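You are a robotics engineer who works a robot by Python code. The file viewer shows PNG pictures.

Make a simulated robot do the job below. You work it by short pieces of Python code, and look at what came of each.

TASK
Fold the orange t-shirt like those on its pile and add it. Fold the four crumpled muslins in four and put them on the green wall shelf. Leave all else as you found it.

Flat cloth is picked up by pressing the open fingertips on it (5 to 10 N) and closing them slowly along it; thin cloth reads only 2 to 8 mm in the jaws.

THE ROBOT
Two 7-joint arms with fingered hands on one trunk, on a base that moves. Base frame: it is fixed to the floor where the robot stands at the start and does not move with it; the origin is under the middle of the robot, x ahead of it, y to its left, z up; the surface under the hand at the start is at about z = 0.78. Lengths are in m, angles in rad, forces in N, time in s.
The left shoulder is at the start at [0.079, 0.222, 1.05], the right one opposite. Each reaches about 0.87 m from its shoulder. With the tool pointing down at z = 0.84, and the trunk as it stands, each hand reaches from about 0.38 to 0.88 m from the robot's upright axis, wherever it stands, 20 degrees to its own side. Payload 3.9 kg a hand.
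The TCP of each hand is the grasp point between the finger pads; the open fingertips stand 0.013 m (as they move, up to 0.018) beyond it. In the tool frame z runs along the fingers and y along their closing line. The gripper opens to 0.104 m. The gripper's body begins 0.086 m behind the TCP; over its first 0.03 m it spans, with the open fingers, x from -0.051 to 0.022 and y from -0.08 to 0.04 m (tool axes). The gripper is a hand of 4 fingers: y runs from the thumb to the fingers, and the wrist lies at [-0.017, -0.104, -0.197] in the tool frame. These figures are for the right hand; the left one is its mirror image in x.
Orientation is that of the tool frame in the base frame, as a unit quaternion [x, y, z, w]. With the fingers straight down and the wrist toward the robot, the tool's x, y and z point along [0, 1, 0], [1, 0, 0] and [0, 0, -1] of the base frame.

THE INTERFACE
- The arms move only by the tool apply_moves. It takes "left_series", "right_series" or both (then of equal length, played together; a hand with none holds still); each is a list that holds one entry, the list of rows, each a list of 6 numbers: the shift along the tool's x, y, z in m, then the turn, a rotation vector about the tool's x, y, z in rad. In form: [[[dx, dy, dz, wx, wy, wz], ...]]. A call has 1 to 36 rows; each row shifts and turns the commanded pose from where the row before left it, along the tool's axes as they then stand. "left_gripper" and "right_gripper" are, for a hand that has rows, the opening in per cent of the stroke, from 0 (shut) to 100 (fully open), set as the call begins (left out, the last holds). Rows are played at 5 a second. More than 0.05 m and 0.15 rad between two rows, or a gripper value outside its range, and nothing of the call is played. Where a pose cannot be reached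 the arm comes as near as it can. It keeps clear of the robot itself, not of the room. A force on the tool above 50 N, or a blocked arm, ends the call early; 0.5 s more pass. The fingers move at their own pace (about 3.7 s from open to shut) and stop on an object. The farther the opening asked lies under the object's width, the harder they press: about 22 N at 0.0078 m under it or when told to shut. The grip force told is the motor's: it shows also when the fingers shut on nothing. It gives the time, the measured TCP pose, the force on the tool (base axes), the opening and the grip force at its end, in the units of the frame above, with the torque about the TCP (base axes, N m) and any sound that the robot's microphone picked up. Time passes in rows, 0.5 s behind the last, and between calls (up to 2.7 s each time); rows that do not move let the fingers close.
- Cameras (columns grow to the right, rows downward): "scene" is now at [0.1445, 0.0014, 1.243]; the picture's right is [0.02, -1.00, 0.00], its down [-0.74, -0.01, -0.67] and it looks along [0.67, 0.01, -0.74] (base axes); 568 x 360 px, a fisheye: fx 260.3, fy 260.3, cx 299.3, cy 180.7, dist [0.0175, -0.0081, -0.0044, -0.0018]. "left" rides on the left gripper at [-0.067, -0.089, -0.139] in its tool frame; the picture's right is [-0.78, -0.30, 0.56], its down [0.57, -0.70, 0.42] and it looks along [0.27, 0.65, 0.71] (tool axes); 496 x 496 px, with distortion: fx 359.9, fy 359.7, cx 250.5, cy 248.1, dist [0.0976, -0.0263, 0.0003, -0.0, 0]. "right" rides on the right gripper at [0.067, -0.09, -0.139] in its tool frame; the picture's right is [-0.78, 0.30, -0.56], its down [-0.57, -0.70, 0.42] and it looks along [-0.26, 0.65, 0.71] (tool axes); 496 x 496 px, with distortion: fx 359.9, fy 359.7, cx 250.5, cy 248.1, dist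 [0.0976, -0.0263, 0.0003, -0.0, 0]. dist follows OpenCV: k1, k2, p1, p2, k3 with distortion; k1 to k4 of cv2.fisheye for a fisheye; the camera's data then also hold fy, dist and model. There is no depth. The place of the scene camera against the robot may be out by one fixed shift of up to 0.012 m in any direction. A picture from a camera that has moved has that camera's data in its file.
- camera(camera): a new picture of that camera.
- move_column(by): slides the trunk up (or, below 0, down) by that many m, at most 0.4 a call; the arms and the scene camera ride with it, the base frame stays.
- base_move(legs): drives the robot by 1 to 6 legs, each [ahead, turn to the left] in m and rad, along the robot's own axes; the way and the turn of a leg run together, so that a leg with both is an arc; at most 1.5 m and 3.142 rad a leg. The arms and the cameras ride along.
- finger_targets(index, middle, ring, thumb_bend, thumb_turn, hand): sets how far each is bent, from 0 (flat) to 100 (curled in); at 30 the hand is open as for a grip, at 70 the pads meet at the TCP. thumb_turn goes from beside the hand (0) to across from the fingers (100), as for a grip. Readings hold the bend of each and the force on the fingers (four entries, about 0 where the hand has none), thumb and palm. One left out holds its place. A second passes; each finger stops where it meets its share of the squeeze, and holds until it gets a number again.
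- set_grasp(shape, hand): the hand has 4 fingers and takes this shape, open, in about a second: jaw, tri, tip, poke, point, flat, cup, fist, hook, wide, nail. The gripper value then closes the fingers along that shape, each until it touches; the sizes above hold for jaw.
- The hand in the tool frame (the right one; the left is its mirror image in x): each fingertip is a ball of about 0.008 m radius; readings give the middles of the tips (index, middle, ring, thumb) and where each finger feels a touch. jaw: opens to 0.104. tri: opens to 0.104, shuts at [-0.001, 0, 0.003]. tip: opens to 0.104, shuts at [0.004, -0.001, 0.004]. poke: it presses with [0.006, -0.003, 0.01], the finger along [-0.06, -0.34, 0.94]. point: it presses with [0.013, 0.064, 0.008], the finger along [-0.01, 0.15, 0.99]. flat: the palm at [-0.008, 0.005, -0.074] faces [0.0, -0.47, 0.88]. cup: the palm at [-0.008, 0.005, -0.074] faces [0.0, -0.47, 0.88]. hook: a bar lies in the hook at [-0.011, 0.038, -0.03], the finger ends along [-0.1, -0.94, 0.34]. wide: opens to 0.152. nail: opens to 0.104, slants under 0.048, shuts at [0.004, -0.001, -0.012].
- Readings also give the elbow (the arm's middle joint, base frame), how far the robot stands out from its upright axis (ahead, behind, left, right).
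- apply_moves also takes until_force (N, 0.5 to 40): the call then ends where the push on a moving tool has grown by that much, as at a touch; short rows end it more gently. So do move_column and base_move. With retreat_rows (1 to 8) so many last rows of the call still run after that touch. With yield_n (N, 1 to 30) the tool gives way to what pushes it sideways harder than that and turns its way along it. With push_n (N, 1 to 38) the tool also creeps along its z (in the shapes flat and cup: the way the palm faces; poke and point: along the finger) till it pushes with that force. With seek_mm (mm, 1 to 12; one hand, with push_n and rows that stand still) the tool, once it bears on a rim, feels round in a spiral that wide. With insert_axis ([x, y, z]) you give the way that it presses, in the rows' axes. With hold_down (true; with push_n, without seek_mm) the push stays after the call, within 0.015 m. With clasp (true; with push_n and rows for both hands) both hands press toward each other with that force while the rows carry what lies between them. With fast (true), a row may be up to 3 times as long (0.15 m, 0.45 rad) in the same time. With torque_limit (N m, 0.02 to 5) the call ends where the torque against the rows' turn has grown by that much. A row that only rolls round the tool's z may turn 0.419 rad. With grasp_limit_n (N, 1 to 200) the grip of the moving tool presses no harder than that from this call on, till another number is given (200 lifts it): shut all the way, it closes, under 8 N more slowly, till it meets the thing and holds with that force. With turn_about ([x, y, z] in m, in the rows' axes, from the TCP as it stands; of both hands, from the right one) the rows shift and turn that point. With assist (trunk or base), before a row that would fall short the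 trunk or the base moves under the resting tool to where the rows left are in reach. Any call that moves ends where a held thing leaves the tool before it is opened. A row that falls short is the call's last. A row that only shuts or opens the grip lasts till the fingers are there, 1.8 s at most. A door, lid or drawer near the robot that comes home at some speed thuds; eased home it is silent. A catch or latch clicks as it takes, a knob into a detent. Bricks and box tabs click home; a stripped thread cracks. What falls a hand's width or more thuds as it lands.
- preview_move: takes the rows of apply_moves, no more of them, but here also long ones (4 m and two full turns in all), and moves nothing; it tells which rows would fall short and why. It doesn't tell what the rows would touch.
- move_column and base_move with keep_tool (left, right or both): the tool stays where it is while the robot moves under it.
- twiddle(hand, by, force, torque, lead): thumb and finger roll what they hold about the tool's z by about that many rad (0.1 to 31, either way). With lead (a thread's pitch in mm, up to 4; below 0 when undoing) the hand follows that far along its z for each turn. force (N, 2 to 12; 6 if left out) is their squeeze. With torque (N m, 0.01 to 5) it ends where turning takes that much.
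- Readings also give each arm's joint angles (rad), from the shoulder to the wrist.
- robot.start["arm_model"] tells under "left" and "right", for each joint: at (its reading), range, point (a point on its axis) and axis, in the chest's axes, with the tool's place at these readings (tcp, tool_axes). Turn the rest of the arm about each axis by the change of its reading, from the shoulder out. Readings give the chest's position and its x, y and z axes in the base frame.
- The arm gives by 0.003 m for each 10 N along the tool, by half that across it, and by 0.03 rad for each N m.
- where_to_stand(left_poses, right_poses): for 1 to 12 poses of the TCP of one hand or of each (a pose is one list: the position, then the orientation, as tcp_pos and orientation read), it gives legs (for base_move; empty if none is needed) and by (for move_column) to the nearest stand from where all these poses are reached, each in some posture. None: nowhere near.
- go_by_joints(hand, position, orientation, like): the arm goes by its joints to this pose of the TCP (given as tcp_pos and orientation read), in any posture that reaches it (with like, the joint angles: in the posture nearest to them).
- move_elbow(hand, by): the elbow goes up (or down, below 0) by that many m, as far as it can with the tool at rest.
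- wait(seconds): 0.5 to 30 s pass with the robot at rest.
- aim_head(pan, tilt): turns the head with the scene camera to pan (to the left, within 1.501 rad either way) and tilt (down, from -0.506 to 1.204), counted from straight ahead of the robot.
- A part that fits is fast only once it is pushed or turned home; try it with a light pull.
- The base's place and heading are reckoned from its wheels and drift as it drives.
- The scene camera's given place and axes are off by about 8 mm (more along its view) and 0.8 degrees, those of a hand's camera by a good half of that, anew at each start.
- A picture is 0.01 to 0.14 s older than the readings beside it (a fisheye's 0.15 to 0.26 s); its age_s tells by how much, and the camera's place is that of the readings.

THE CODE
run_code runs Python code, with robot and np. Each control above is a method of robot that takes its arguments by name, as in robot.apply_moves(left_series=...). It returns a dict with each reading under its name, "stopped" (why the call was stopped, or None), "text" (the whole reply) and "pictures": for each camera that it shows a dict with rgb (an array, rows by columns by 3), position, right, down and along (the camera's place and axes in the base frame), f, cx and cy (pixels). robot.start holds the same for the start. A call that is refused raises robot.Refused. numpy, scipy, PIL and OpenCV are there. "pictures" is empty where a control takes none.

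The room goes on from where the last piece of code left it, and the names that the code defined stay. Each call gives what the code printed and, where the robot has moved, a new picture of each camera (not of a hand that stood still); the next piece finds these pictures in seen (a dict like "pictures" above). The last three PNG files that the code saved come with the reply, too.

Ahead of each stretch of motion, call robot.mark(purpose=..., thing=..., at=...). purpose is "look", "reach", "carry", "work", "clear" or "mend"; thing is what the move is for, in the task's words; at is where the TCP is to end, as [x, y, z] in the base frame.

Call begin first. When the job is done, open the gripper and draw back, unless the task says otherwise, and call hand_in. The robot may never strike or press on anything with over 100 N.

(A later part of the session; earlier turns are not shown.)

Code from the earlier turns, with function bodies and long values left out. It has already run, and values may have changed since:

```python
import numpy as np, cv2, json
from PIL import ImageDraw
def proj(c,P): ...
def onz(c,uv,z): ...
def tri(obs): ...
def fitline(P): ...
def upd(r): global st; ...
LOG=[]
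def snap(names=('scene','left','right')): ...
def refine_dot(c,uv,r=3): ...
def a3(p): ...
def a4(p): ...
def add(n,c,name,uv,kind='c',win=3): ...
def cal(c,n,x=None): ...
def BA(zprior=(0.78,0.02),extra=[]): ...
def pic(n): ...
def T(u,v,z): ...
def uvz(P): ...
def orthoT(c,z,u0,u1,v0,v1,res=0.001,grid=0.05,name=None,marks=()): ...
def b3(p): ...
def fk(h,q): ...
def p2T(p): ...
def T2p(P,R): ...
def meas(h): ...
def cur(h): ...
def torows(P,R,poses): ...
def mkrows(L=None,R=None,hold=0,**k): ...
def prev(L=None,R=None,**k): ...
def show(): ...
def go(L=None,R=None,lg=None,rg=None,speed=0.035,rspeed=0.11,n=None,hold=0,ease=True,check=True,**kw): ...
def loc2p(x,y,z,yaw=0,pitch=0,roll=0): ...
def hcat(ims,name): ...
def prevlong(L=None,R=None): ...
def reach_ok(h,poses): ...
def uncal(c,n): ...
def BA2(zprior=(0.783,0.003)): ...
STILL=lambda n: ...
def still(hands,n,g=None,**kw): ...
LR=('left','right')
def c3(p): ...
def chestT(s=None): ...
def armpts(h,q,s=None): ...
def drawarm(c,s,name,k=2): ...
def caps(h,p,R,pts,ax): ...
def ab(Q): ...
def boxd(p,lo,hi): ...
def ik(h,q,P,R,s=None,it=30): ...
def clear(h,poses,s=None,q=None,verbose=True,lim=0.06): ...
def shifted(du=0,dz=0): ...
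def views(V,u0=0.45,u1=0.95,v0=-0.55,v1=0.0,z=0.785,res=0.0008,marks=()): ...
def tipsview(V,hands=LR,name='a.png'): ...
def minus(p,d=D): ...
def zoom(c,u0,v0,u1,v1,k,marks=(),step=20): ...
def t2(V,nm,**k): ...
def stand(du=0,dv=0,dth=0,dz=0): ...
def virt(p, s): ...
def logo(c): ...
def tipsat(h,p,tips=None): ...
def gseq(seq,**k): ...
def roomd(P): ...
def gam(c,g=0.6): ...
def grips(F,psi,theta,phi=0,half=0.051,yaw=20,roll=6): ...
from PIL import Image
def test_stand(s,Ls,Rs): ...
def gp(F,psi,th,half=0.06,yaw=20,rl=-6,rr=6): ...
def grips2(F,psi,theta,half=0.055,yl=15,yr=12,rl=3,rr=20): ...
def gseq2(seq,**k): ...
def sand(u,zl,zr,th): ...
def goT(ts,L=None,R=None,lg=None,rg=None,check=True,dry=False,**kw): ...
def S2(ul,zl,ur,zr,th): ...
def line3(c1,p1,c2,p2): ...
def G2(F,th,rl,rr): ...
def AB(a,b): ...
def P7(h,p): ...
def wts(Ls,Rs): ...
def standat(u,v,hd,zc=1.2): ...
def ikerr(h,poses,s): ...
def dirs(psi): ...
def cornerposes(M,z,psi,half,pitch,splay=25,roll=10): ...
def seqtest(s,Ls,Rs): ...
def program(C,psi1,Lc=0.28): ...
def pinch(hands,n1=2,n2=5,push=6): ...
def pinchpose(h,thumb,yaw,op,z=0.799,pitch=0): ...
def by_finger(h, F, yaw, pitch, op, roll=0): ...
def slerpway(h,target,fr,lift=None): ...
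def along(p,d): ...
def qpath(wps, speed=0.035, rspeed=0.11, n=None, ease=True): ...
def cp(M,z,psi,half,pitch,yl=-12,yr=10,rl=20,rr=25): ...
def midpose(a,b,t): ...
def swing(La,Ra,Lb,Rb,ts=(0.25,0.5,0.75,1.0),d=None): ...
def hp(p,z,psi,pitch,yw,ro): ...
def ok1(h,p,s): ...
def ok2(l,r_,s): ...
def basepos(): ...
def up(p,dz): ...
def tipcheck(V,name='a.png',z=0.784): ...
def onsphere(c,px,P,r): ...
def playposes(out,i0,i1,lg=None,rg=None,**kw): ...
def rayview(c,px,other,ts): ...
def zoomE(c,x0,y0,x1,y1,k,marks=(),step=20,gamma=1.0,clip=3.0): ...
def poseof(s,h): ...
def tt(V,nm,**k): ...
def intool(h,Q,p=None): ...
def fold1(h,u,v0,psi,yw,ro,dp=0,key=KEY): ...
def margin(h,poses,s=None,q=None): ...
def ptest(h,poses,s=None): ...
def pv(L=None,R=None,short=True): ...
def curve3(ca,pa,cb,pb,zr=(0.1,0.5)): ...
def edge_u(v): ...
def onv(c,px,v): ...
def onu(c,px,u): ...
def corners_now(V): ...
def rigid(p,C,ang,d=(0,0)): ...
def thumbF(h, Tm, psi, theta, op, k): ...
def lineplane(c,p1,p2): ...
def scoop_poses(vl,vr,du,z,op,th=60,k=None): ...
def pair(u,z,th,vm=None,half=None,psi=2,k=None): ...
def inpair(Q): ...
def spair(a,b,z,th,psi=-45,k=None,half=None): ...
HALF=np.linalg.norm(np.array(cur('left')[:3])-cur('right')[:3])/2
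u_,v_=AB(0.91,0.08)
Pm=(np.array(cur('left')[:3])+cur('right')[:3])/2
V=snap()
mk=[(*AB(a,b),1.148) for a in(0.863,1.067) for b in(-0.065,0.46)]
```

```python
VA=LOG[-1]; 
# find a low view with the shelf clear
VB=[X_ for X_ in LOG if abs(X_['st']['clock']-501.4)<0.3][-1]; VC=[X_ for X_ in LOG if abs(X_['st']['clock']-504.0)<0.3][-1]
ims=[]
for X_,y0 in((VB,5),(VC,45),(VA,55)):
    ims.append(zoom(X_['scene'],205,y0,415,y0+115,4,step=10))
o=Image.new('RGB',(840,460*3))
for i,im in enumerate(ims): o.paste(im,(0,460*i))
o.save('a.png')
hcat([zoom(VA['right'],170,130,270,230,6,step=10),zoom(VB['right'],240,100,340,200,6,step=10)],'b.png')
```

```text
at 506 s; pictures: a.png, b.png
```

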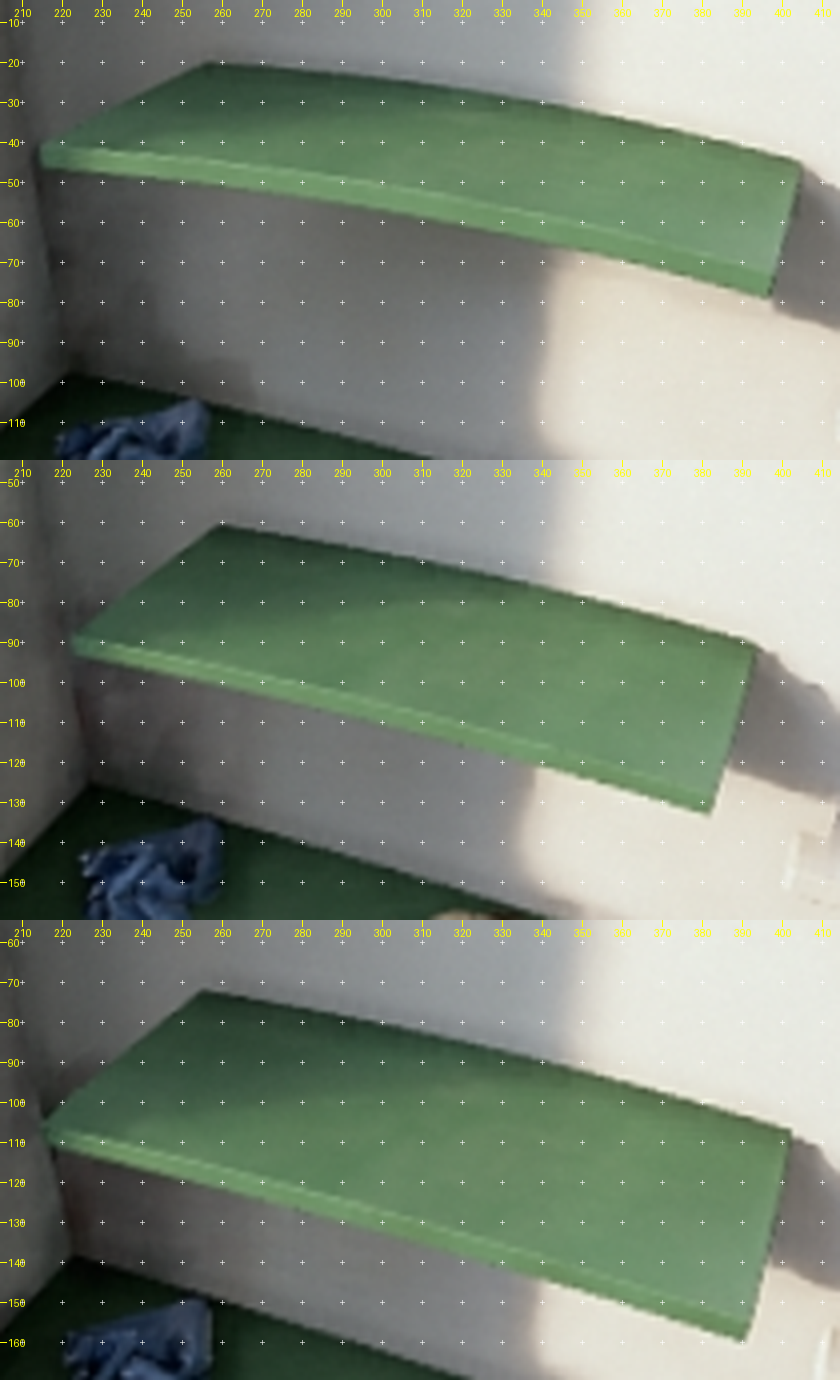

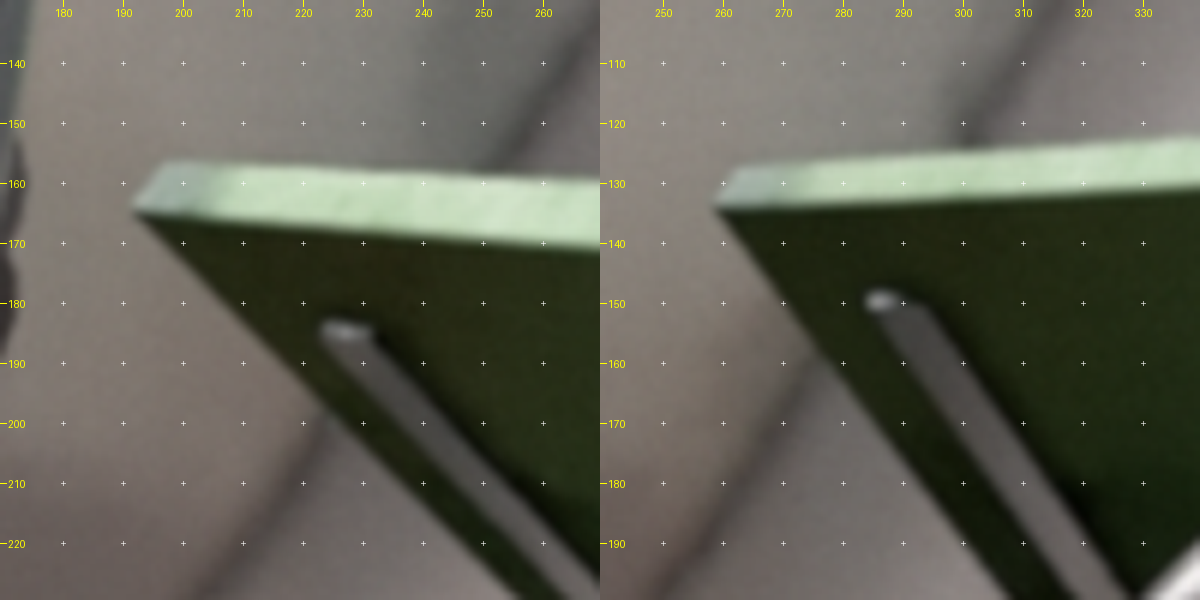

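```python
def trin(nm,obs):
    Pq,e=tri([(c,np.array(p,float)) for c,p in obs]); Q=uvz(Pq); print(nm,np.round(Q,3),'ab',np.round(ab(Q),3),[np.round(x,1).tolist() for x in e]); return Q
trin('FL',[(VB['scene'],(214.5,40.5)),(VC['scene'],(222.3,88.5)),(VA['scene'],(215,105.5)),(VA['right'],(196.5,156)),(VB['right'],(262,127))])
trin('FL scene',[(VB['scene'],(214.5,40.5)),(VC['scene'],(222.3,88.5)),(VA['scene'],(215,105.5))])
trin('BL',[(VB['scene'],(256.5,20)),(VC['scene'],(259,60.5)),(VA['scene'],(255,72))])
trin('BR',[(VB['scene'],(404.5,45)),(VC['scene'],(393.5,90)),(VA['scene'],(402.3,107))])
trin('FR',[(VB['scene'],(398,73)),(VC['scene'],(383,128.5)),(VA['scene'],(392,155))])
for nm,p in(('FL',(215,105.5)),('BL',(255,72)),('BR',(402.3,107)),('FR',(392,155))):
    print(nm,np.round(ab(uvz(onz(VA['scene'],[p],1.148))[0]),3))
```

```text
FL [ 0.904 -0.286  1.151] ab [0.841 0.437] [[-1.3, 1.3], [-0.9, 0.3], [-2.0, 1.2], [4.0, 1.6], [3.8, 0.7]]
FL scene [ 0.9   -0.291  1.154] ab [0.842 0.431] [[0.2, 0.2], [0.4, -0.5], [-0.6, 0.4]]
BL [ 1.065 -0.446  1.152] ab [1.068 0.438] [[-0.3, 0.0], [0.1, -0.1], [0.2, 0.0]]
BR [ 0.733 -0.81   1.148] ab [ 1.09  -0.054] [[-0.4, 0.1], [-0.1, -0.2], [0.5, 0.2]]
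FR [ 0.568 -0.655  1.147] ab [ 0.864 -0.062] [[-0.6, 0.2], [-0.0, -0.6], [0.6, 0.5]]
FL [0.851 0.438]
BL [1.076 0.444]
BR [ 1.09  -0.053]
FR [ 0.864 -0.06 ]
at 506 s; pictures: none, as the robot has not moved
```

```python
A_SH=0.848; A_W=1.072; B_SH1=0.44
def afront(b): return 0.864-0.038*(b+0.061)
HALF=0.0425
def shelfseq(b,dz=0.0):
    a0=afront(b)-0.859
    app=[(0.72,b,1.12,52,-15),(0.77,b,1.28+dz,45,-33),(0.86,b,1.315+dz,42,-43),(1.013+a0,b,1.295+dz,42,-43)]
    lay=[(1.008+a0,b,1.274+dz,42,-43),(0.985+a0,b-0.001,1.255+dz,44,-43),(0.95+a0,b-0.002,1.222+dz,47,-43),(0.928+a0,b-0.003,1.19+dz,50,-43),(0.918+a0,b-0.003,1.173+dz,52,-43)]
    return [spair(*x) for x in app],[spair(*x) for x in lay]
app,lay=shelfseq(0.075)
print(pv([g[0] for g in app+lay],[g[1] for g in app+lay]))
o=prev(L=[g[0] for g in app],R=[g[1] for g in app],speed=0.035)
ql,_=clear('left',list(o['left'])+[g[0] for g in lay]); qr,_=clear('right',list(o['right'])+[g[1] for g in lay])
```

```text
['every row is in reach']
20 rows: ['every row is in reach']
left ikerr 0.000 {'shelf': (-0.002, 'thumb', 24), 'backwall': (0.048, 'finger', 19)}
right ikerr 0.000 {'shelf': (-0.002, 'thumb', 24), 'backwall': (0.043, 'finger', 19)}
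at 508 s; pictures: scene
```

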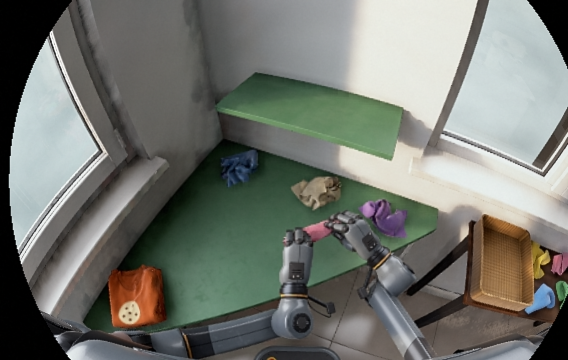

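```python
def shelfseq(b,dz=0.0):
    a0=afront(b)-0.859
    app=[(0.72,b,1.12,52,-15),(0.77,b,1.28+dz,45,-33),(0.86,b,1.315+dz,42,-43),(1.013+a0,b,1.295+dz,42,-43)]
    lay=[(1.008+a0,b,1.274+dz,42,-43),(0.985+a0,b-0.001,1.255+dz,43,-43),(0.95+a0,b-0.002,1.222+dz,44,-43),(0.928+a0,b-0.003,1.19+dz,44,-43),(0.918+a0,b-0.003,1.174+dz,44,-43)]
    return [spair(*x) for x in app],[spair(*x) for x in lay]
app,lay=shelfseq(0.075)
go(L=[g[0] for g in app],R=[g[1] for g in app],speed=0.035)
V=snap(); show()
hcat([zoomE(V[h],0,0,496,496,1.7,step=40) for h in LR],'b.png')
```

```text
left [  0.7946  -0.6321   1.2971 -63.438   44.9283  -2.8197] F [-0.8, -3.2, 0.4] open 0.0 grip 21.7 ff [0.1, 0.1, 0.0, 0.0, 0.1, 0.0] elb [ 0.563 -0.121  1.325] q [1.295, 0.583, -1.166, 1.292, 0.545, -0.197, 0.901]
right [  0.7385  -0.6921   1.2983 -29.4723  44.0145   7.7877] F [2.3, 3.0, 0.1] open 0.0 grip 21.9 ff [0.0, 0.0, 0.1, 0.1, 0.0, 0.1] elb [ 0.26  -0.637  1.152] q [0.597, 0.37, -0.281, 1.784, -0.185, -0.983, 0.749]
clock 512.3 chest [0.2019, -0.2039, 1.3583] base [0.2018, -0.2012, -0.001]
at 512 s; pictures: scene, right, left, b.png
```

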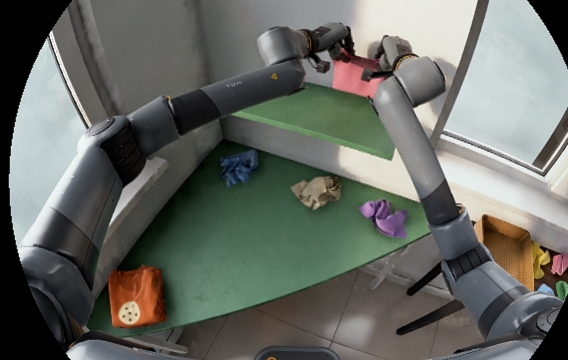

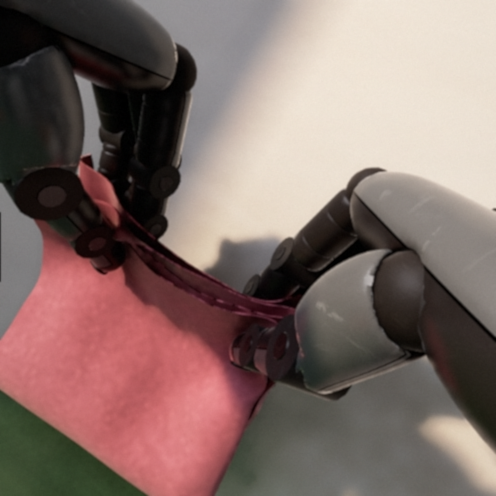

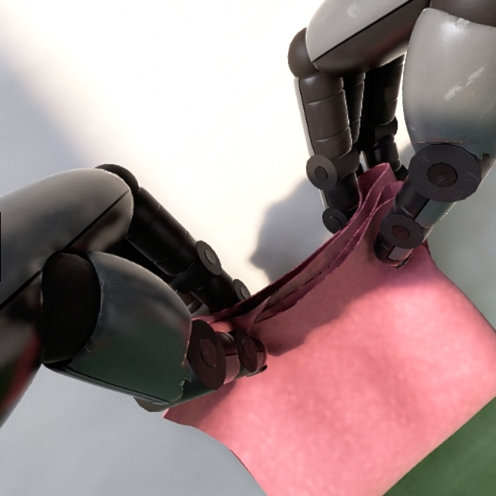

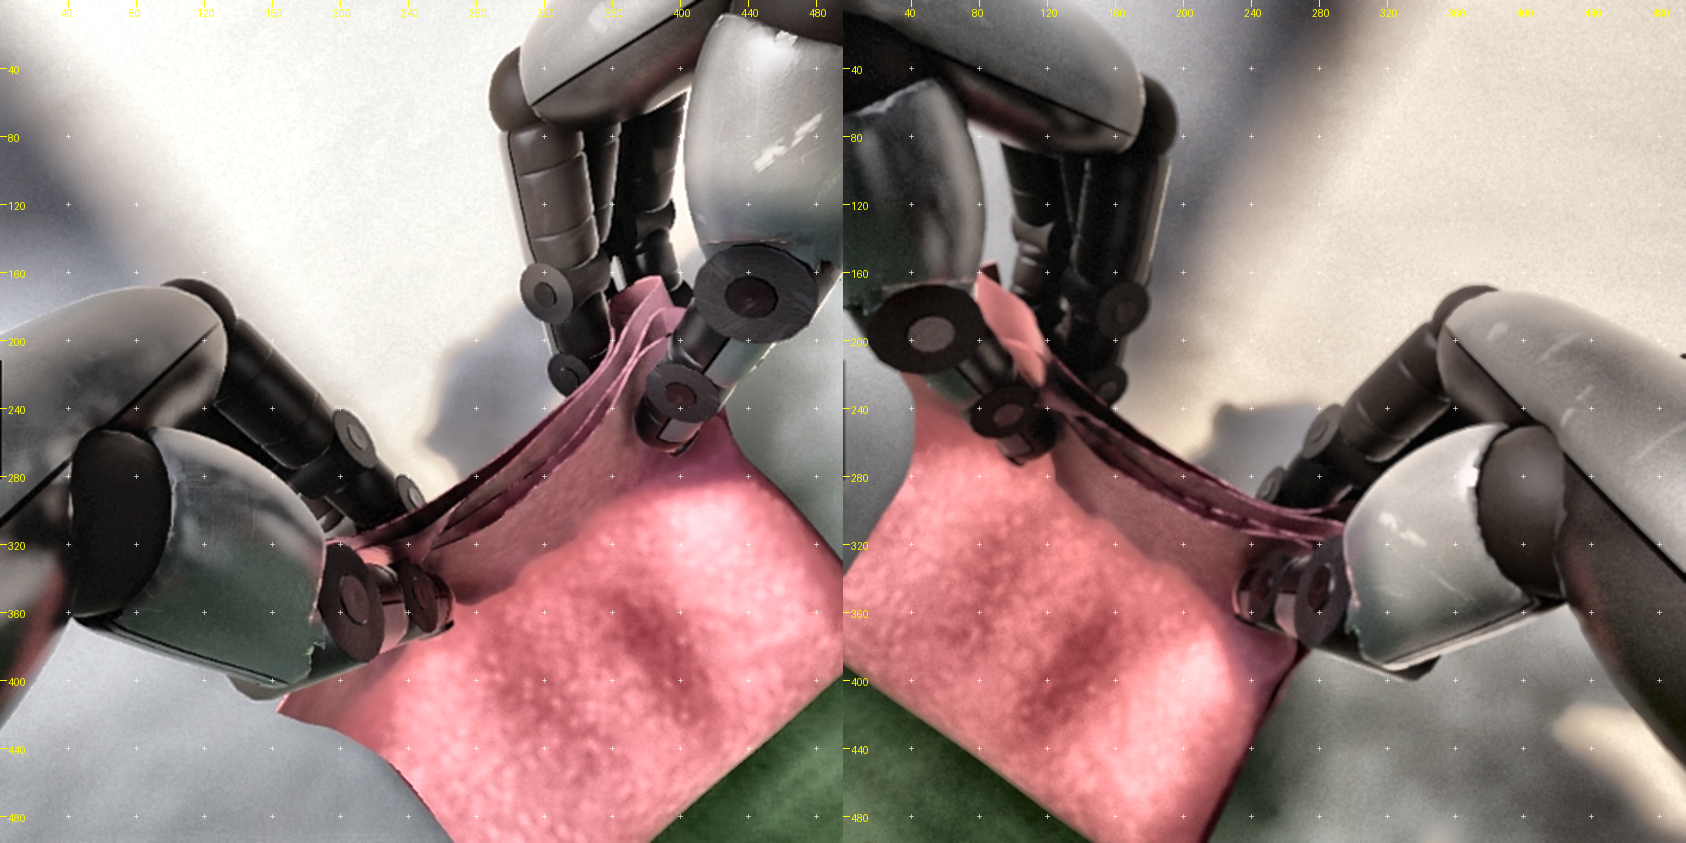

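```python
zoomE(V['scene'],300,20,420,130,7,step=10).save('a.png')
for q,e in curve3(V['right'],[(20,405),(70,445),(130,488)],V['scene'],[(332,88),(355,92),(378,97)],zr=(0.15,0.35)): print(np.round(q,3),np.round(ab(q),3),round(e,1))
for q,e in curve3(V['left'],[(390,490),(440,447),(490,402)],V['scene'],[(332,88),(355,92),(378,97)],zr=(0.15,0.35)): print(np.round(q,3),np.round(ab(q),3),round(e,1))
print(ab(cur('left')[:3]),ab(cur('right')[:3]))
```

```text
[ 0.798 -0.634  1.192] [1.012 0.116] 0.0
[ 0.758 -0.649  1.205] [0.995 0.077] 0.0
[ 0.73  -0.671  1.21 ] [0.991 0.042] 0.0
[ 0.771 -0.633  1.204] [0.993 0.097] 0.0
[ 0.746 -0.648  1.211] [0.986 0.069] 0.0
[ 0.725 -0.668  1.213] [0.985 0.04 ] 0.0
(np.float64(1.0088114636436305), np.float64(0.11485647923036879)) (np.float64(1.0116237691077872), np.float64(0.032804112183608375))
at 512 s; pictures: a.png
```

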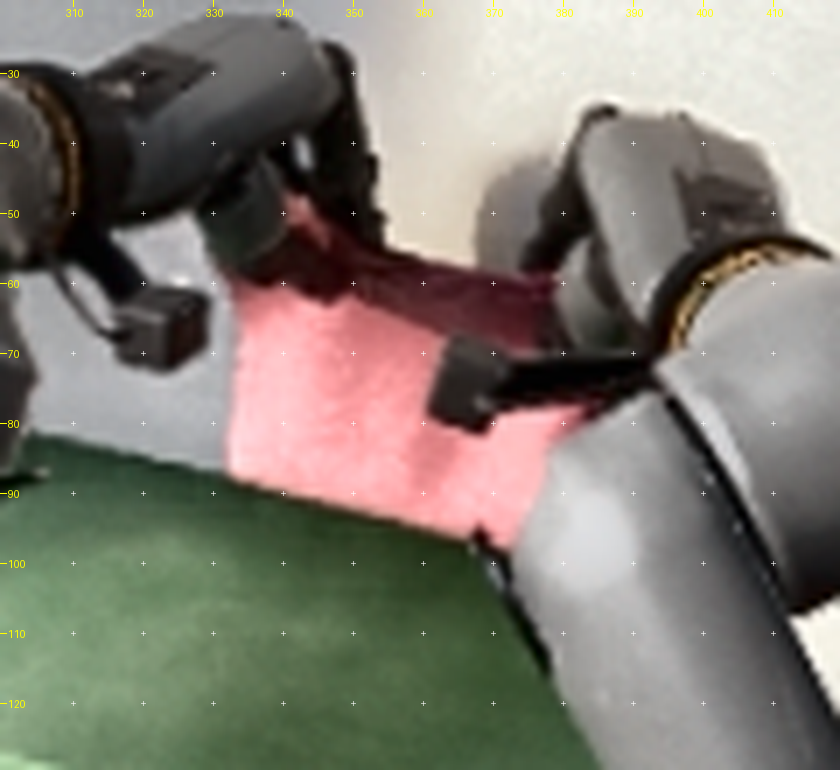

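```python
HALF=0.0398
app,lay=shelfseq(0.075)
go(L=[g[0] for g in lay],R=[g[1] for g in lay],speed=0.015)
V=snap(); show()
hcat([zoomE(V[h],0,0,496,496,1.7,step=40) for h in LR],'b.png')
zoomE(V['scene'],280,60,420,170,7,step=10).save('a.png')
```

```text
left [  0.7281  -0.5675   1.1741 -63.5561  46.2239  -2.2673] F [-0.4, -1.9, 0.7] open 0.0 grip 22.5 ff [0.0, 0.1, 0.1, 0.0, 0.0, 0.0] elb [ 0.507 -0.053  1.192] q [0.745, 0.576, -0.908, 1.604, 0.108, -0.241, 0.859]
right [  0.6725  -0.6282   1.1728 -29.1457  46.2763   6.9141] F [1.7, 2.0, 1.4] open 0.0 grip 22.2 ff [0.0, 0.1, 0.0, 0.0, 0.0, 0.1] elb [ 0.157 -0.577  1.084] q [0.171, 0.253, -0.417, 1.92, -0.628, -0.777, 0.949]
clock 515.6 chest [0.2015, -0.2037, 1.3581] base [0.2019, -0.2012, -0.001]
at 516 s; pictures: scene, right, left, b.png, a.png
```

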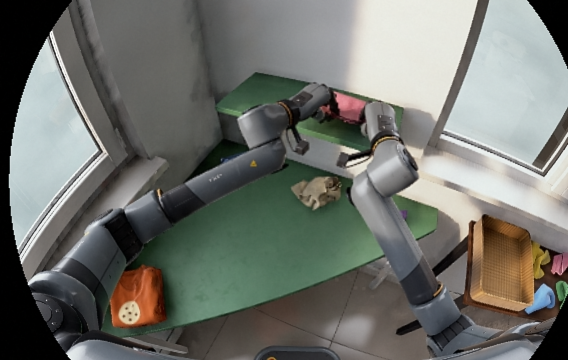

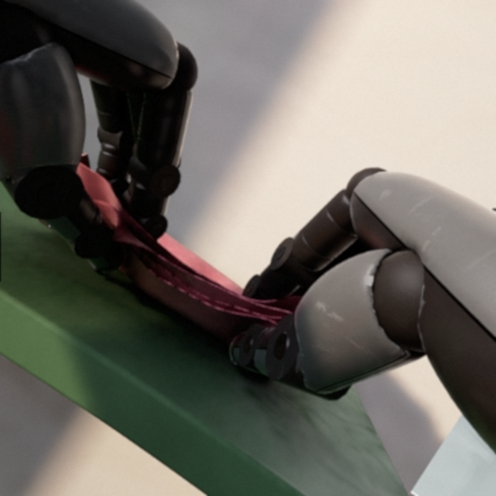

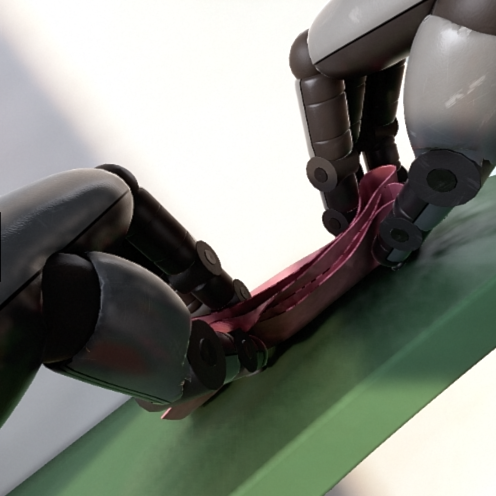

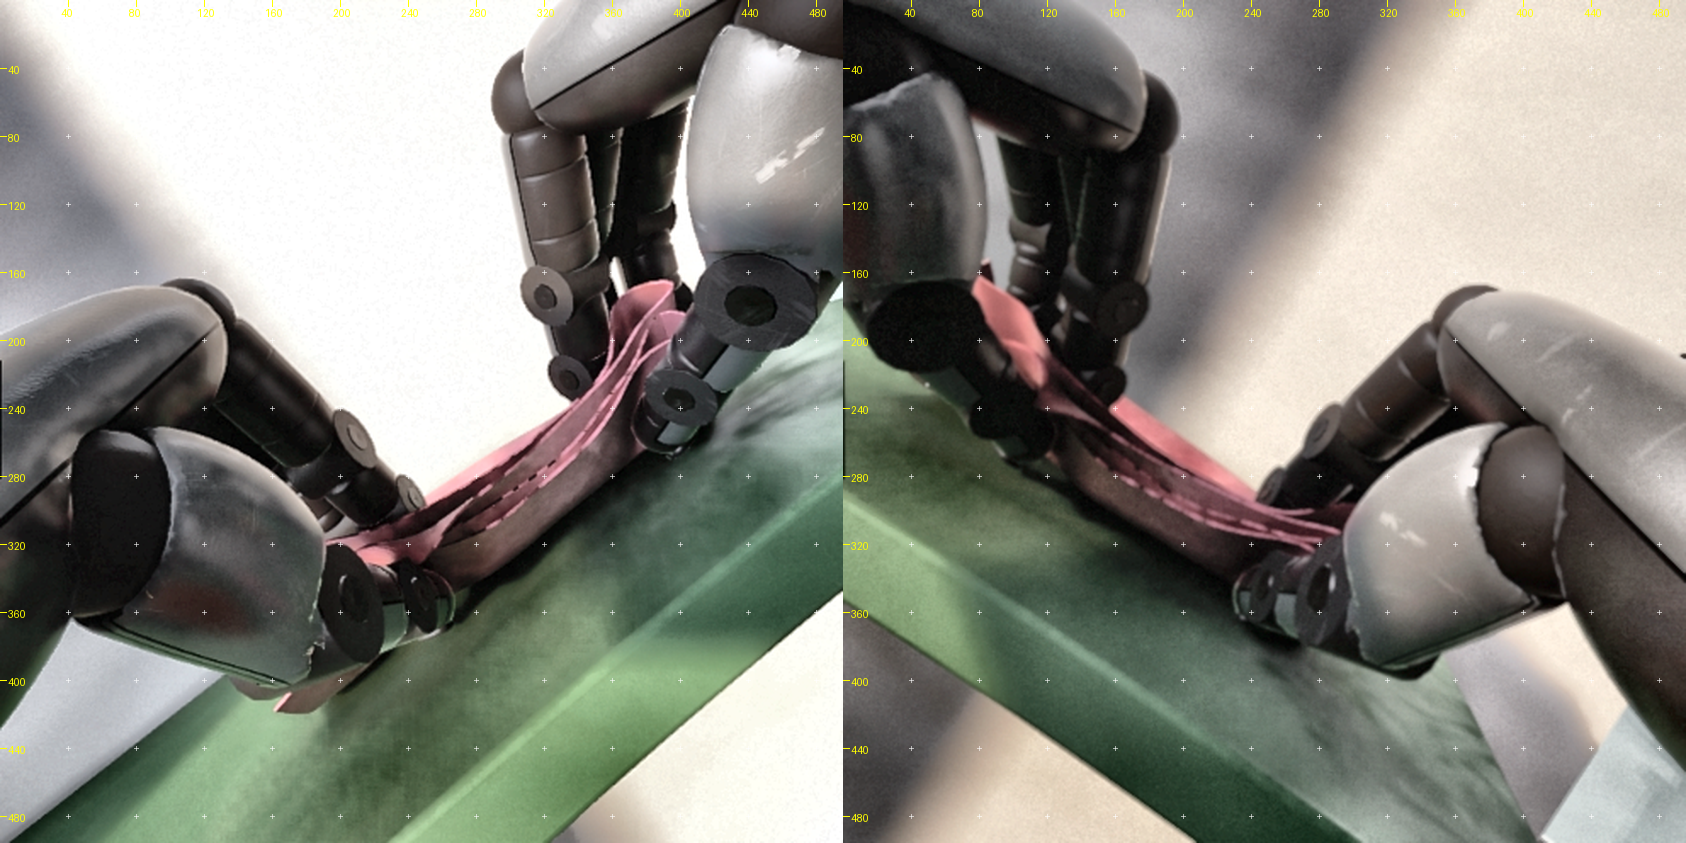

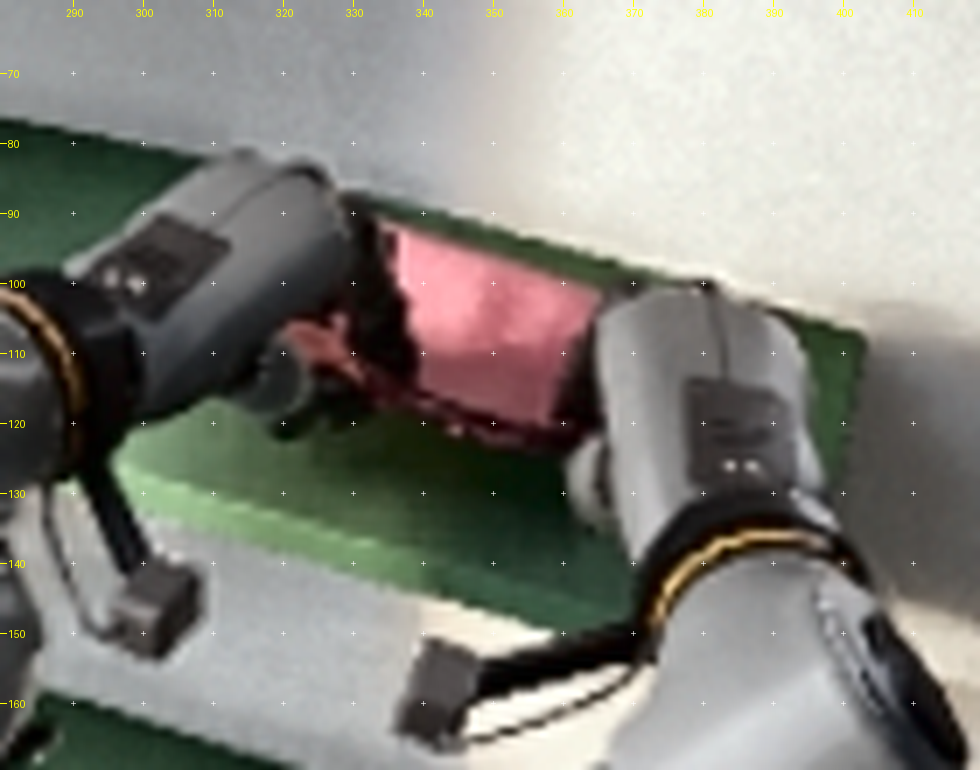

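```python
def release_path(h,back,steps):
    # steps: (thumb back, thumb up, opening); orientation kept
    p=np.array(cur(h)); th0=np.array(along(p,[0,-0.009,0.002])); out=[]
    for d,dz,op in steps:
        q=th0.copy(); q[:2]+=np.array(back)*d; q[2]+=dz; out.append(along(q,[0,op/2+0.009,-0.002]))
    return out
RS=[(0.004,0.001,0.009),(0.022,0.001,0.026),(0.05,0.003,0.034),(0.10,0.012,0.034)]; ts=[0.4,1.0,1.6,2.2]
bk=-dirs(-43)[0]
Ls=release_path('left',bk,RS); Rs=release_path('right',bk,RS)
o=goT(ts,L=Ls,R=Rs,dry=True); clear('left',o['left']); clear('right',o['right'])
robot.mark(purpose='clear',thing='pink muslin',at=list(T(*Rs[-1][:3])))
goT(ts,L=Ls,R=Rs,lg=33,rg=33)
V=snap(); show()
hcat([zoomE(V[h],0,0,496,496,1.7,step=40) for h in LR],'b.png')
zoomE(V['scene'],280,60,420,170,7,step=10).save('a.png')
```

```text
['every row is in reach']
left ikerr 0.000 {'shelf': (0.01, 'thumb', 0)}
right ikerr 0.000 {'shelf': (0.009, 'thumb', 0)}
left [  0.6604  -0.5094   1.1981 -63.7329  46.0336  -1.9764] F [0.9, -0.1, 0.4] open 0.0341 grip 0.0 ff [0.1, 0.0, 0.0, 0.0, 0.0, 0.1] elb [0.482 0.016 1.187] q [0.571, 0.761, -0.855, 1.997, 0.038, -0.386, 0.918]
right [  0.6101  -0.5662   1.1967 -29.5409  46.2317   7.4327] F [0.8, -0.7, 0.2] open 0.0345 grip 0.1 ff [0.0, 0.0, 0.0, 0.0, 0.0, 0.0] elb [ 0.118 -0.552  1.074] q [0.028, 0.223, -0.562, 2.175, -0.747, -0.935, 0.916]
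clock 521.4 chest [0.202, -0.2039, 1.358] base [0.2019, -0.2012, -0.001]
at 521 s; pictures: scene, right, left, b.png, a.png
```

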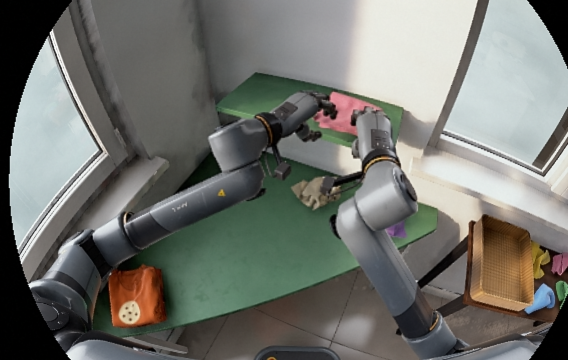

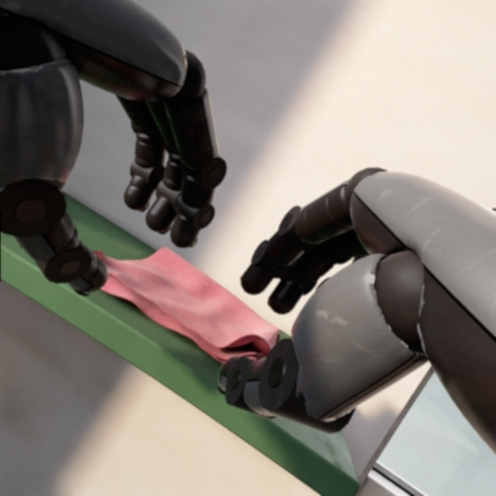

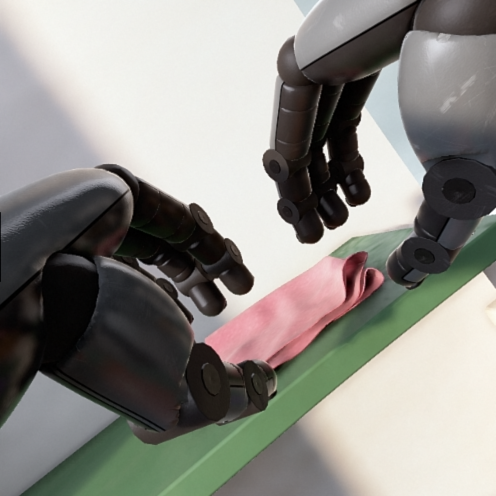

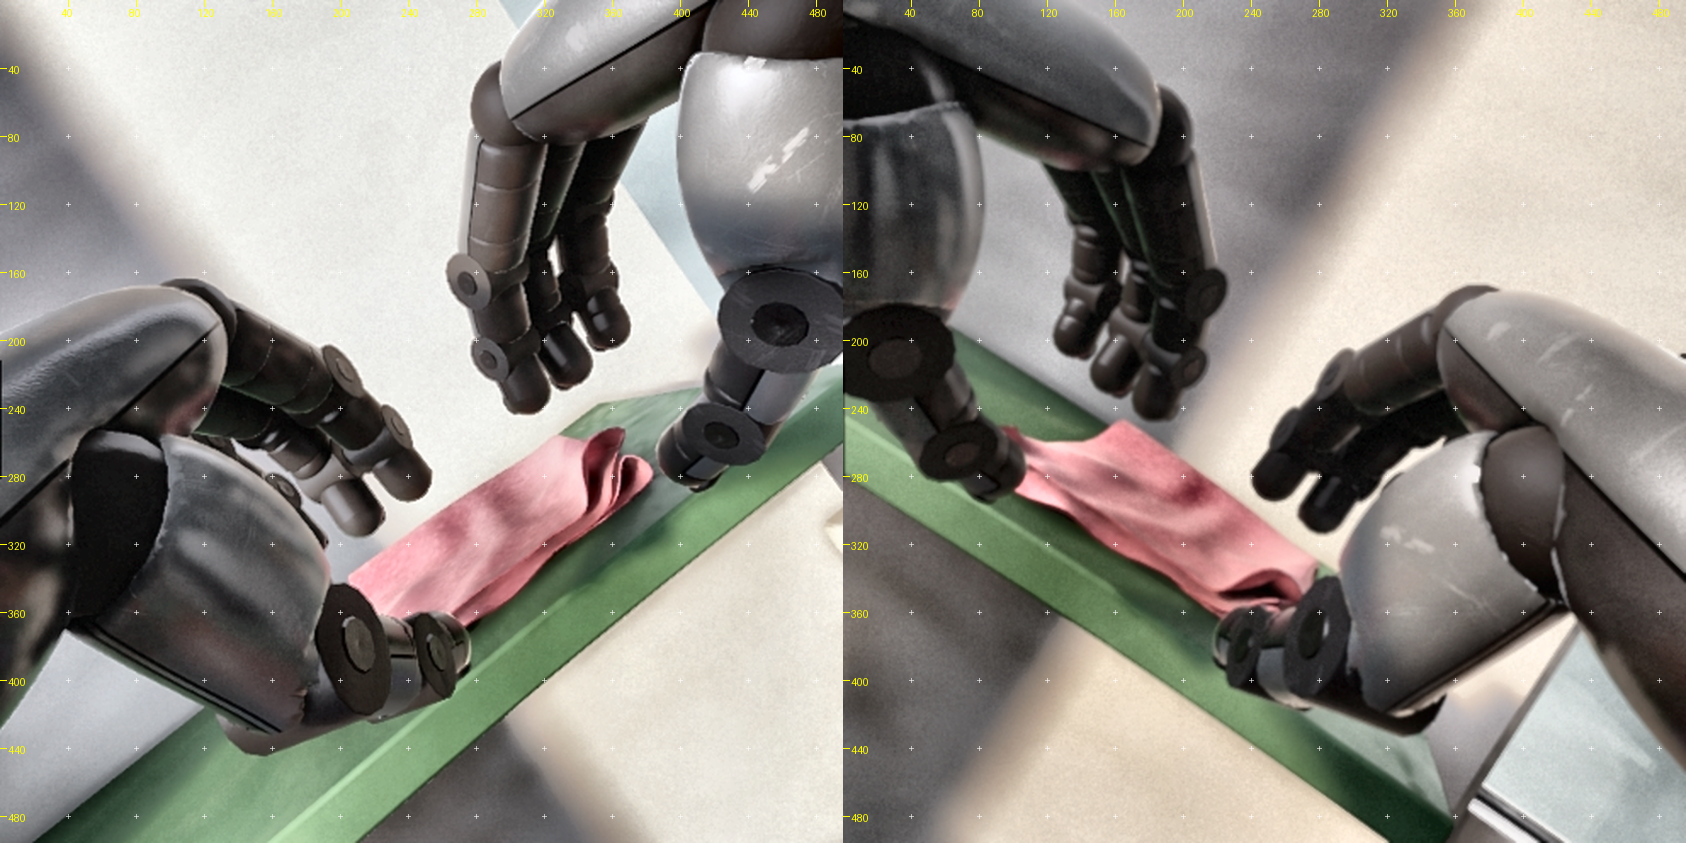

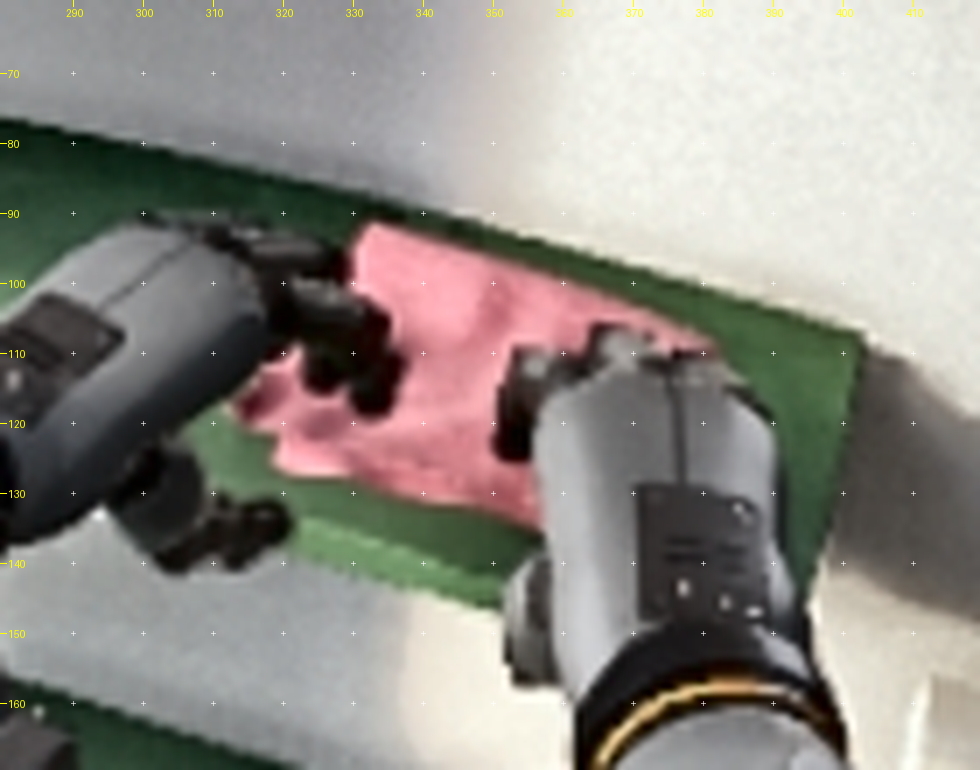

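```python
def viewsof(Q,r=0.11,since=0,maxn=12,minang=8,cams=('scene','left','right')):
    out=[]
    for i in range(len(LOG)-1,since,-1):
        for cn in cams:
            if cn not in LOG[i]: continue
            c=LOG[i][cn]; p=proj(c,T(*Q)); H_,W_=c['rgb'].shape[:2]
            dist=np.linalg.norm(T(*Q)-c['position']); rp=r*c['f']/dist
            if not(rp*0.5<p[0]<W_-rp*0.5 and rp*0.5<p[1]<H_-rp*0.5): continue
            out.append((i,cn,dist,p,rp))
    return out
def colfrac(c,p,rp,test):
    x0,y0=int(max(p[0]-rp,0)),int(max(p[1]-rp,0)); im=c['rgb'][y0:int(p[1]+rp),x0:int(p[0]+rp)].astype(float)
    return test(im).mean()
isbeige=lambda im:(im[...,0]>im[...,2]*1.2)&(im[...,1]>im[...,0]*0.78)&(im[...,1]<im[...,0]*0.98)&(im[...,0]>70)
Bq=(0.78,-0.585,0.80)
vs=[(i,cn,d,p,rp,colfrac(LOG[i][cn],p,rp,isbeige)) for i,cn,d,p,rp in viewsof(Bq,since=60)]
sel=[]
for x in sorted(vs,key=lambda x:-x[5]/x[2]**0.5):
    pos=LOG[x[0]][x[1]]['position']
    if all(np.linalg.norm(pos-LOG[y[0]][y[1]]['position'])>0.07 for y in sel): sel.append(x)
    if len(sel)==8: break
def crop(x,size=420):
    c=LOG[x[0]][x[1]]; H_,W_=c['rgb'].shape[:2]; p,rp=x[3],x[4]
    x0,y0,x1,y1=int(max(p[0]-rp,0)),int(max(p[1]-rp,0)),int(min(p[0]+rp,W_)),int(min(p[1]+rp,H_))
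    im=zoomE(c,x0,y0,x1,y1,size/(2*rp),step=20 if rp>50 else 10,clip=2); ImageDraw.Draw(im).text((5,size-40),'%d %s'%(x[0],x[1]),fill=(255,0,0)); return im
for x in sel: print(x[0],x[1],round(x[2],2),np.round(uvz(LOG[x[0]][x[1]]['position']),2),round(x[5],2))
hcat([crop(x,450) for x in sel[:4]],'a.png'); hcat([crop(x,450) for x in sel[4:]],'b.png')
```

```text
138 right 0.36 [ 0.49 -0.46  0.98] 0.31
94 right 0.54 [ 0.57 -0.11  0.95] 0.37
107 left 0.78 [ 0.48 -0.03  1.26] 0.41
70 right 0.42 [ 0.45 -0.4   0.98] 0.29
128 right 0.45 [ 0.44 -0.32  0.94] 0.29
120 left 0.32 [ 0.6  -0.36  0.94] 0.21
135 right 0.64 [ 0.26 -0.46  1.16] 0.26
92 scene 0.84 [ 0.25 -0.3   1.39] 0.25
at 521 s; pictures: a.png, b.png
```

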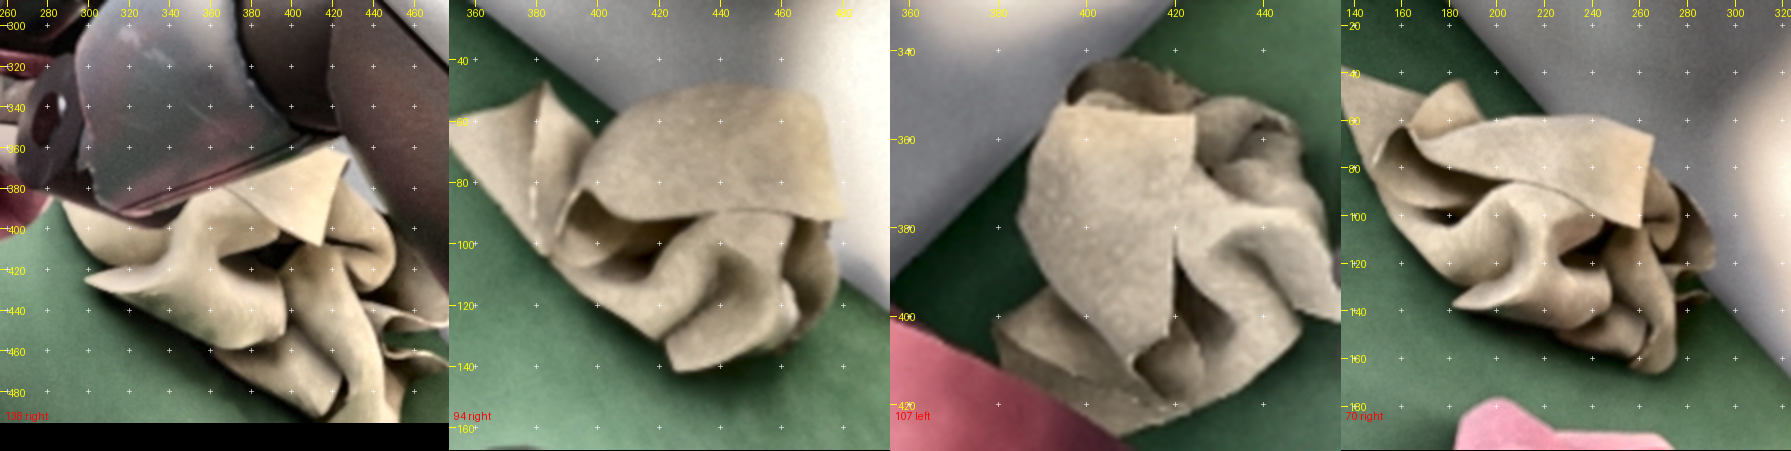

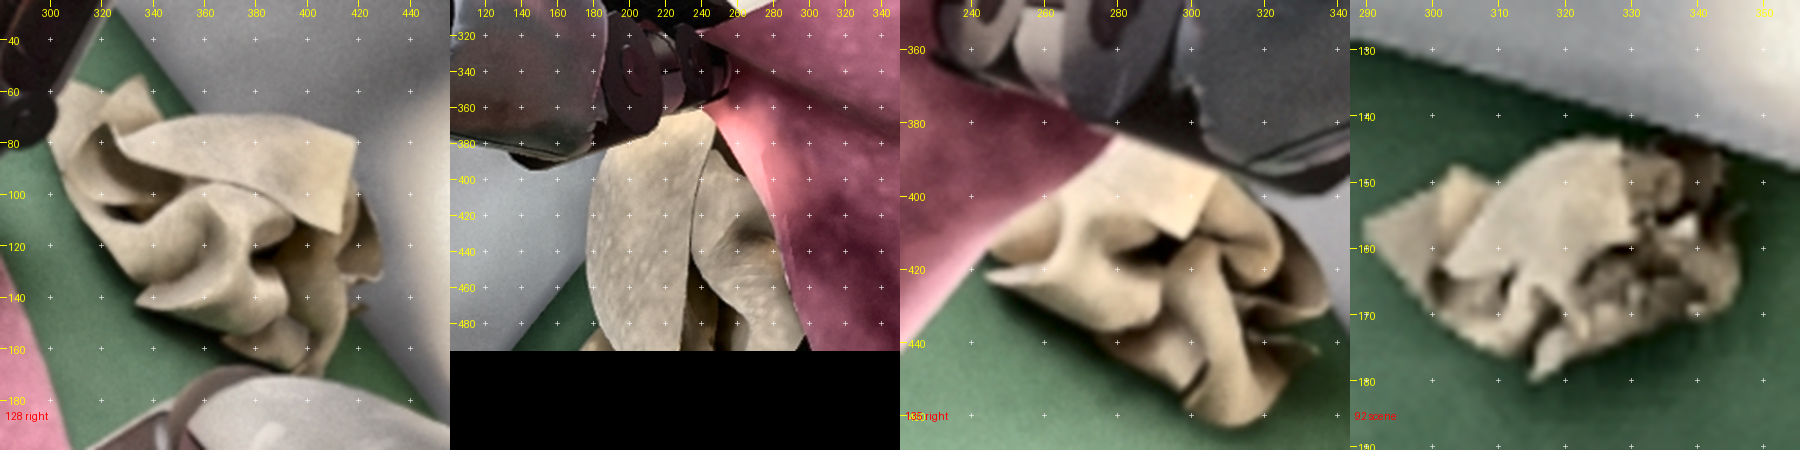

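```python
g_=lambda i,c:LOG[i][c]
Cb=trin('corner',[(g_(138,'right'),(414,408)),(g_(94,'right'),(481,91)),(g_(107,'left'),(425,354.5)),(g_(128,'right'),(413,116)),(g_(135,'right'),(299,411))])
Eb=trin('far end',[(g_(138,'right'),(428,366)),(g_(94,'right'),(471,51)),(g_(107,'left'),(394,352)),(g_(128,'right'),(418,79))])
Nb=trin('near edge end',[(g_(94,'right'),(396,82)),(g_(107,'left'),(411,409)),(g_(128,'right'),(322,72))])
Tb=trin('near tip',[(g_(138,'right'),(299,425)),(g_(94,'right'),(425,141)),(g_(128,'right'),(333,142)),(g_(135,'right'),(244,422))])
for q,e in curve3(g_(128,'right'),[(400,107),(380,99),(360,95),(340,90)],g_(107,'left'),[(425,354),(424,368),(420,383),(420,395),(418,403),(411,409)],zr=(0.3,0.6)): print('near edge',np.round(q,3),round(e,1))
Hb=trin('hump under',[(g_(94,'right'),(450,90)),(g_(128,'right'),(368,97)),(g_(107,'left'),(421,382))])
```

```text
corner [ 0.734 -0.592  0.841] ab [0.938 0.101] [[-1.6, 2.6], [2.5, 3.7], [-6.0, 0.1], [3.9, 1.1], [-2.8, 0.8]]
far end [ 0.781 -0.599  0.854] ab [0.976 0.129] [[-4.3, 0.1], [1.6, 4.2], [-3.5, 0.9], [4.0, 0.6]]
near edge end [ 0.771 -0.503  0.811] ab [0.901 0.189] [[3.6, 6.0], [-4.1, 2.4], [1.7, -0.6]]
near tip [ 0.719 -0.537  0.786] ab [0.888 0.129] [[0.8, -0.3], [-2.0, 1.0], [2.9, 0.1], [-0.9, -0.4]]
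near edge [ 0.724 -0.559  0.843] 0.0
near edge [ 0.732 -0.543  0.835] 0.0
near edge [ 0.741 -0.531  0.825] 0.0
near edge [ 0.749 -0.517  0.815] 0.0
hump under [ 0.739 -0.538  0.831] ab [0.903 0.143] [[-0.9, 5.8], [2.4, -2.7], [-2.2, 0.2]]
at 521 s; pictures: none, as the robot has not moved
```

```python
Rstand=[0.665,-0.603,0.868,12,50,0]; Lwait=[0.686,-0.16,0.965,-10,0,-85]
Ls=[[0.63,-0.42,1.20,-52,40,-15],[0.64,-0.26,1.16,-28,18,-55],up(Lwait,0.16)]
Rs=[[0.575,-0.56,1.17,-18,47,5],[0.60,-0.59,1.08,2,49,0],up(Rstand,0.16)]
o=prev(L=Ls,R=Rs,speed=0.04,rspeed=0.12); ql,_=clear('left',o['left']); qr,_=clear('right',o['right'])
s=stand(dz=-0.16); clear('right',[Rstand,[0.75,-0.58,0.85,12,50,0]],s=s,q=qr); clear('left',[Lwait],s=s,q=ql)
```

```text
16 rows: ['every row is in reach']
left ikerr 0.000 {}
right ikerr 0.000 {'shelf': (-0.021, 'knuckle', 11), 'bracket': (0.023, 'finger', 15)}
right ikerr 0.000 {'table': (0.044, 'wrist', 1)}
left ikerr 0.000 {'lsill': (0.044, 'wrist', 0)}
at 521 s; pictures: scene
```

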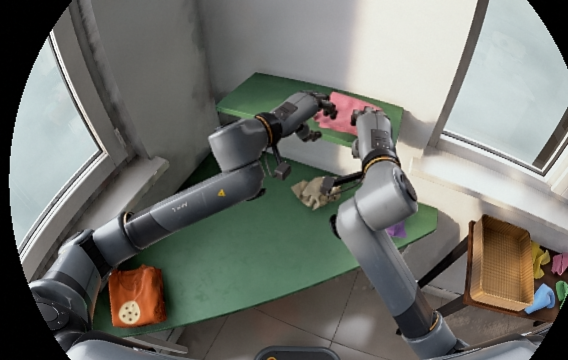

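```python
for zc in(1.2,1.15):
    s=standat(0.024,-0.224,-20.7,zc)
    for yaw,pit in((12,50),(5,55),(20,50),(-5,55)):
        g=[0.752,-0.578,0.845,yaw,pit,0]; print(zc,yaw,pit,ptest('right',[g],s),margin('right',[g],s))
```

```text
1.2 12 50 ['ok'] (np.float64(0.0), np.float64(0.29), np.float64(0.042))
1.2 5 55 ['ok'] (np.float64(0.0), np.float64(0.32), np.float64(0.03))
1.2 20 50 [' the arm is stretched; short by 0.01 m and 0.017 rad;'] (np.float64(0.006), np.float64(0.24), np.float64(0.05))
1.2 -5 55 [' joint 7 at its end (1 is at the shoulder); short by '] (np.float64(0.0), np.float64(0.16), np.float64(0.037))
1.15 12 50 ['ok'] (np.float64(0.0), np.float64(0.67), np.float64(0.038))
1.15 5 55 ['ok'] (np.float64(0.0), np.float64(0.42), np.float64(0.022))
1.15 20 50 ['ok'] (np.float64(0.0), np.float64(0.51), np.float64(0.037))
1.15 -5 55 ['ok'] (np.float64(0.0), np.float64(0.14), np.float64(0.026))
at 521 s; pictures: scene
```

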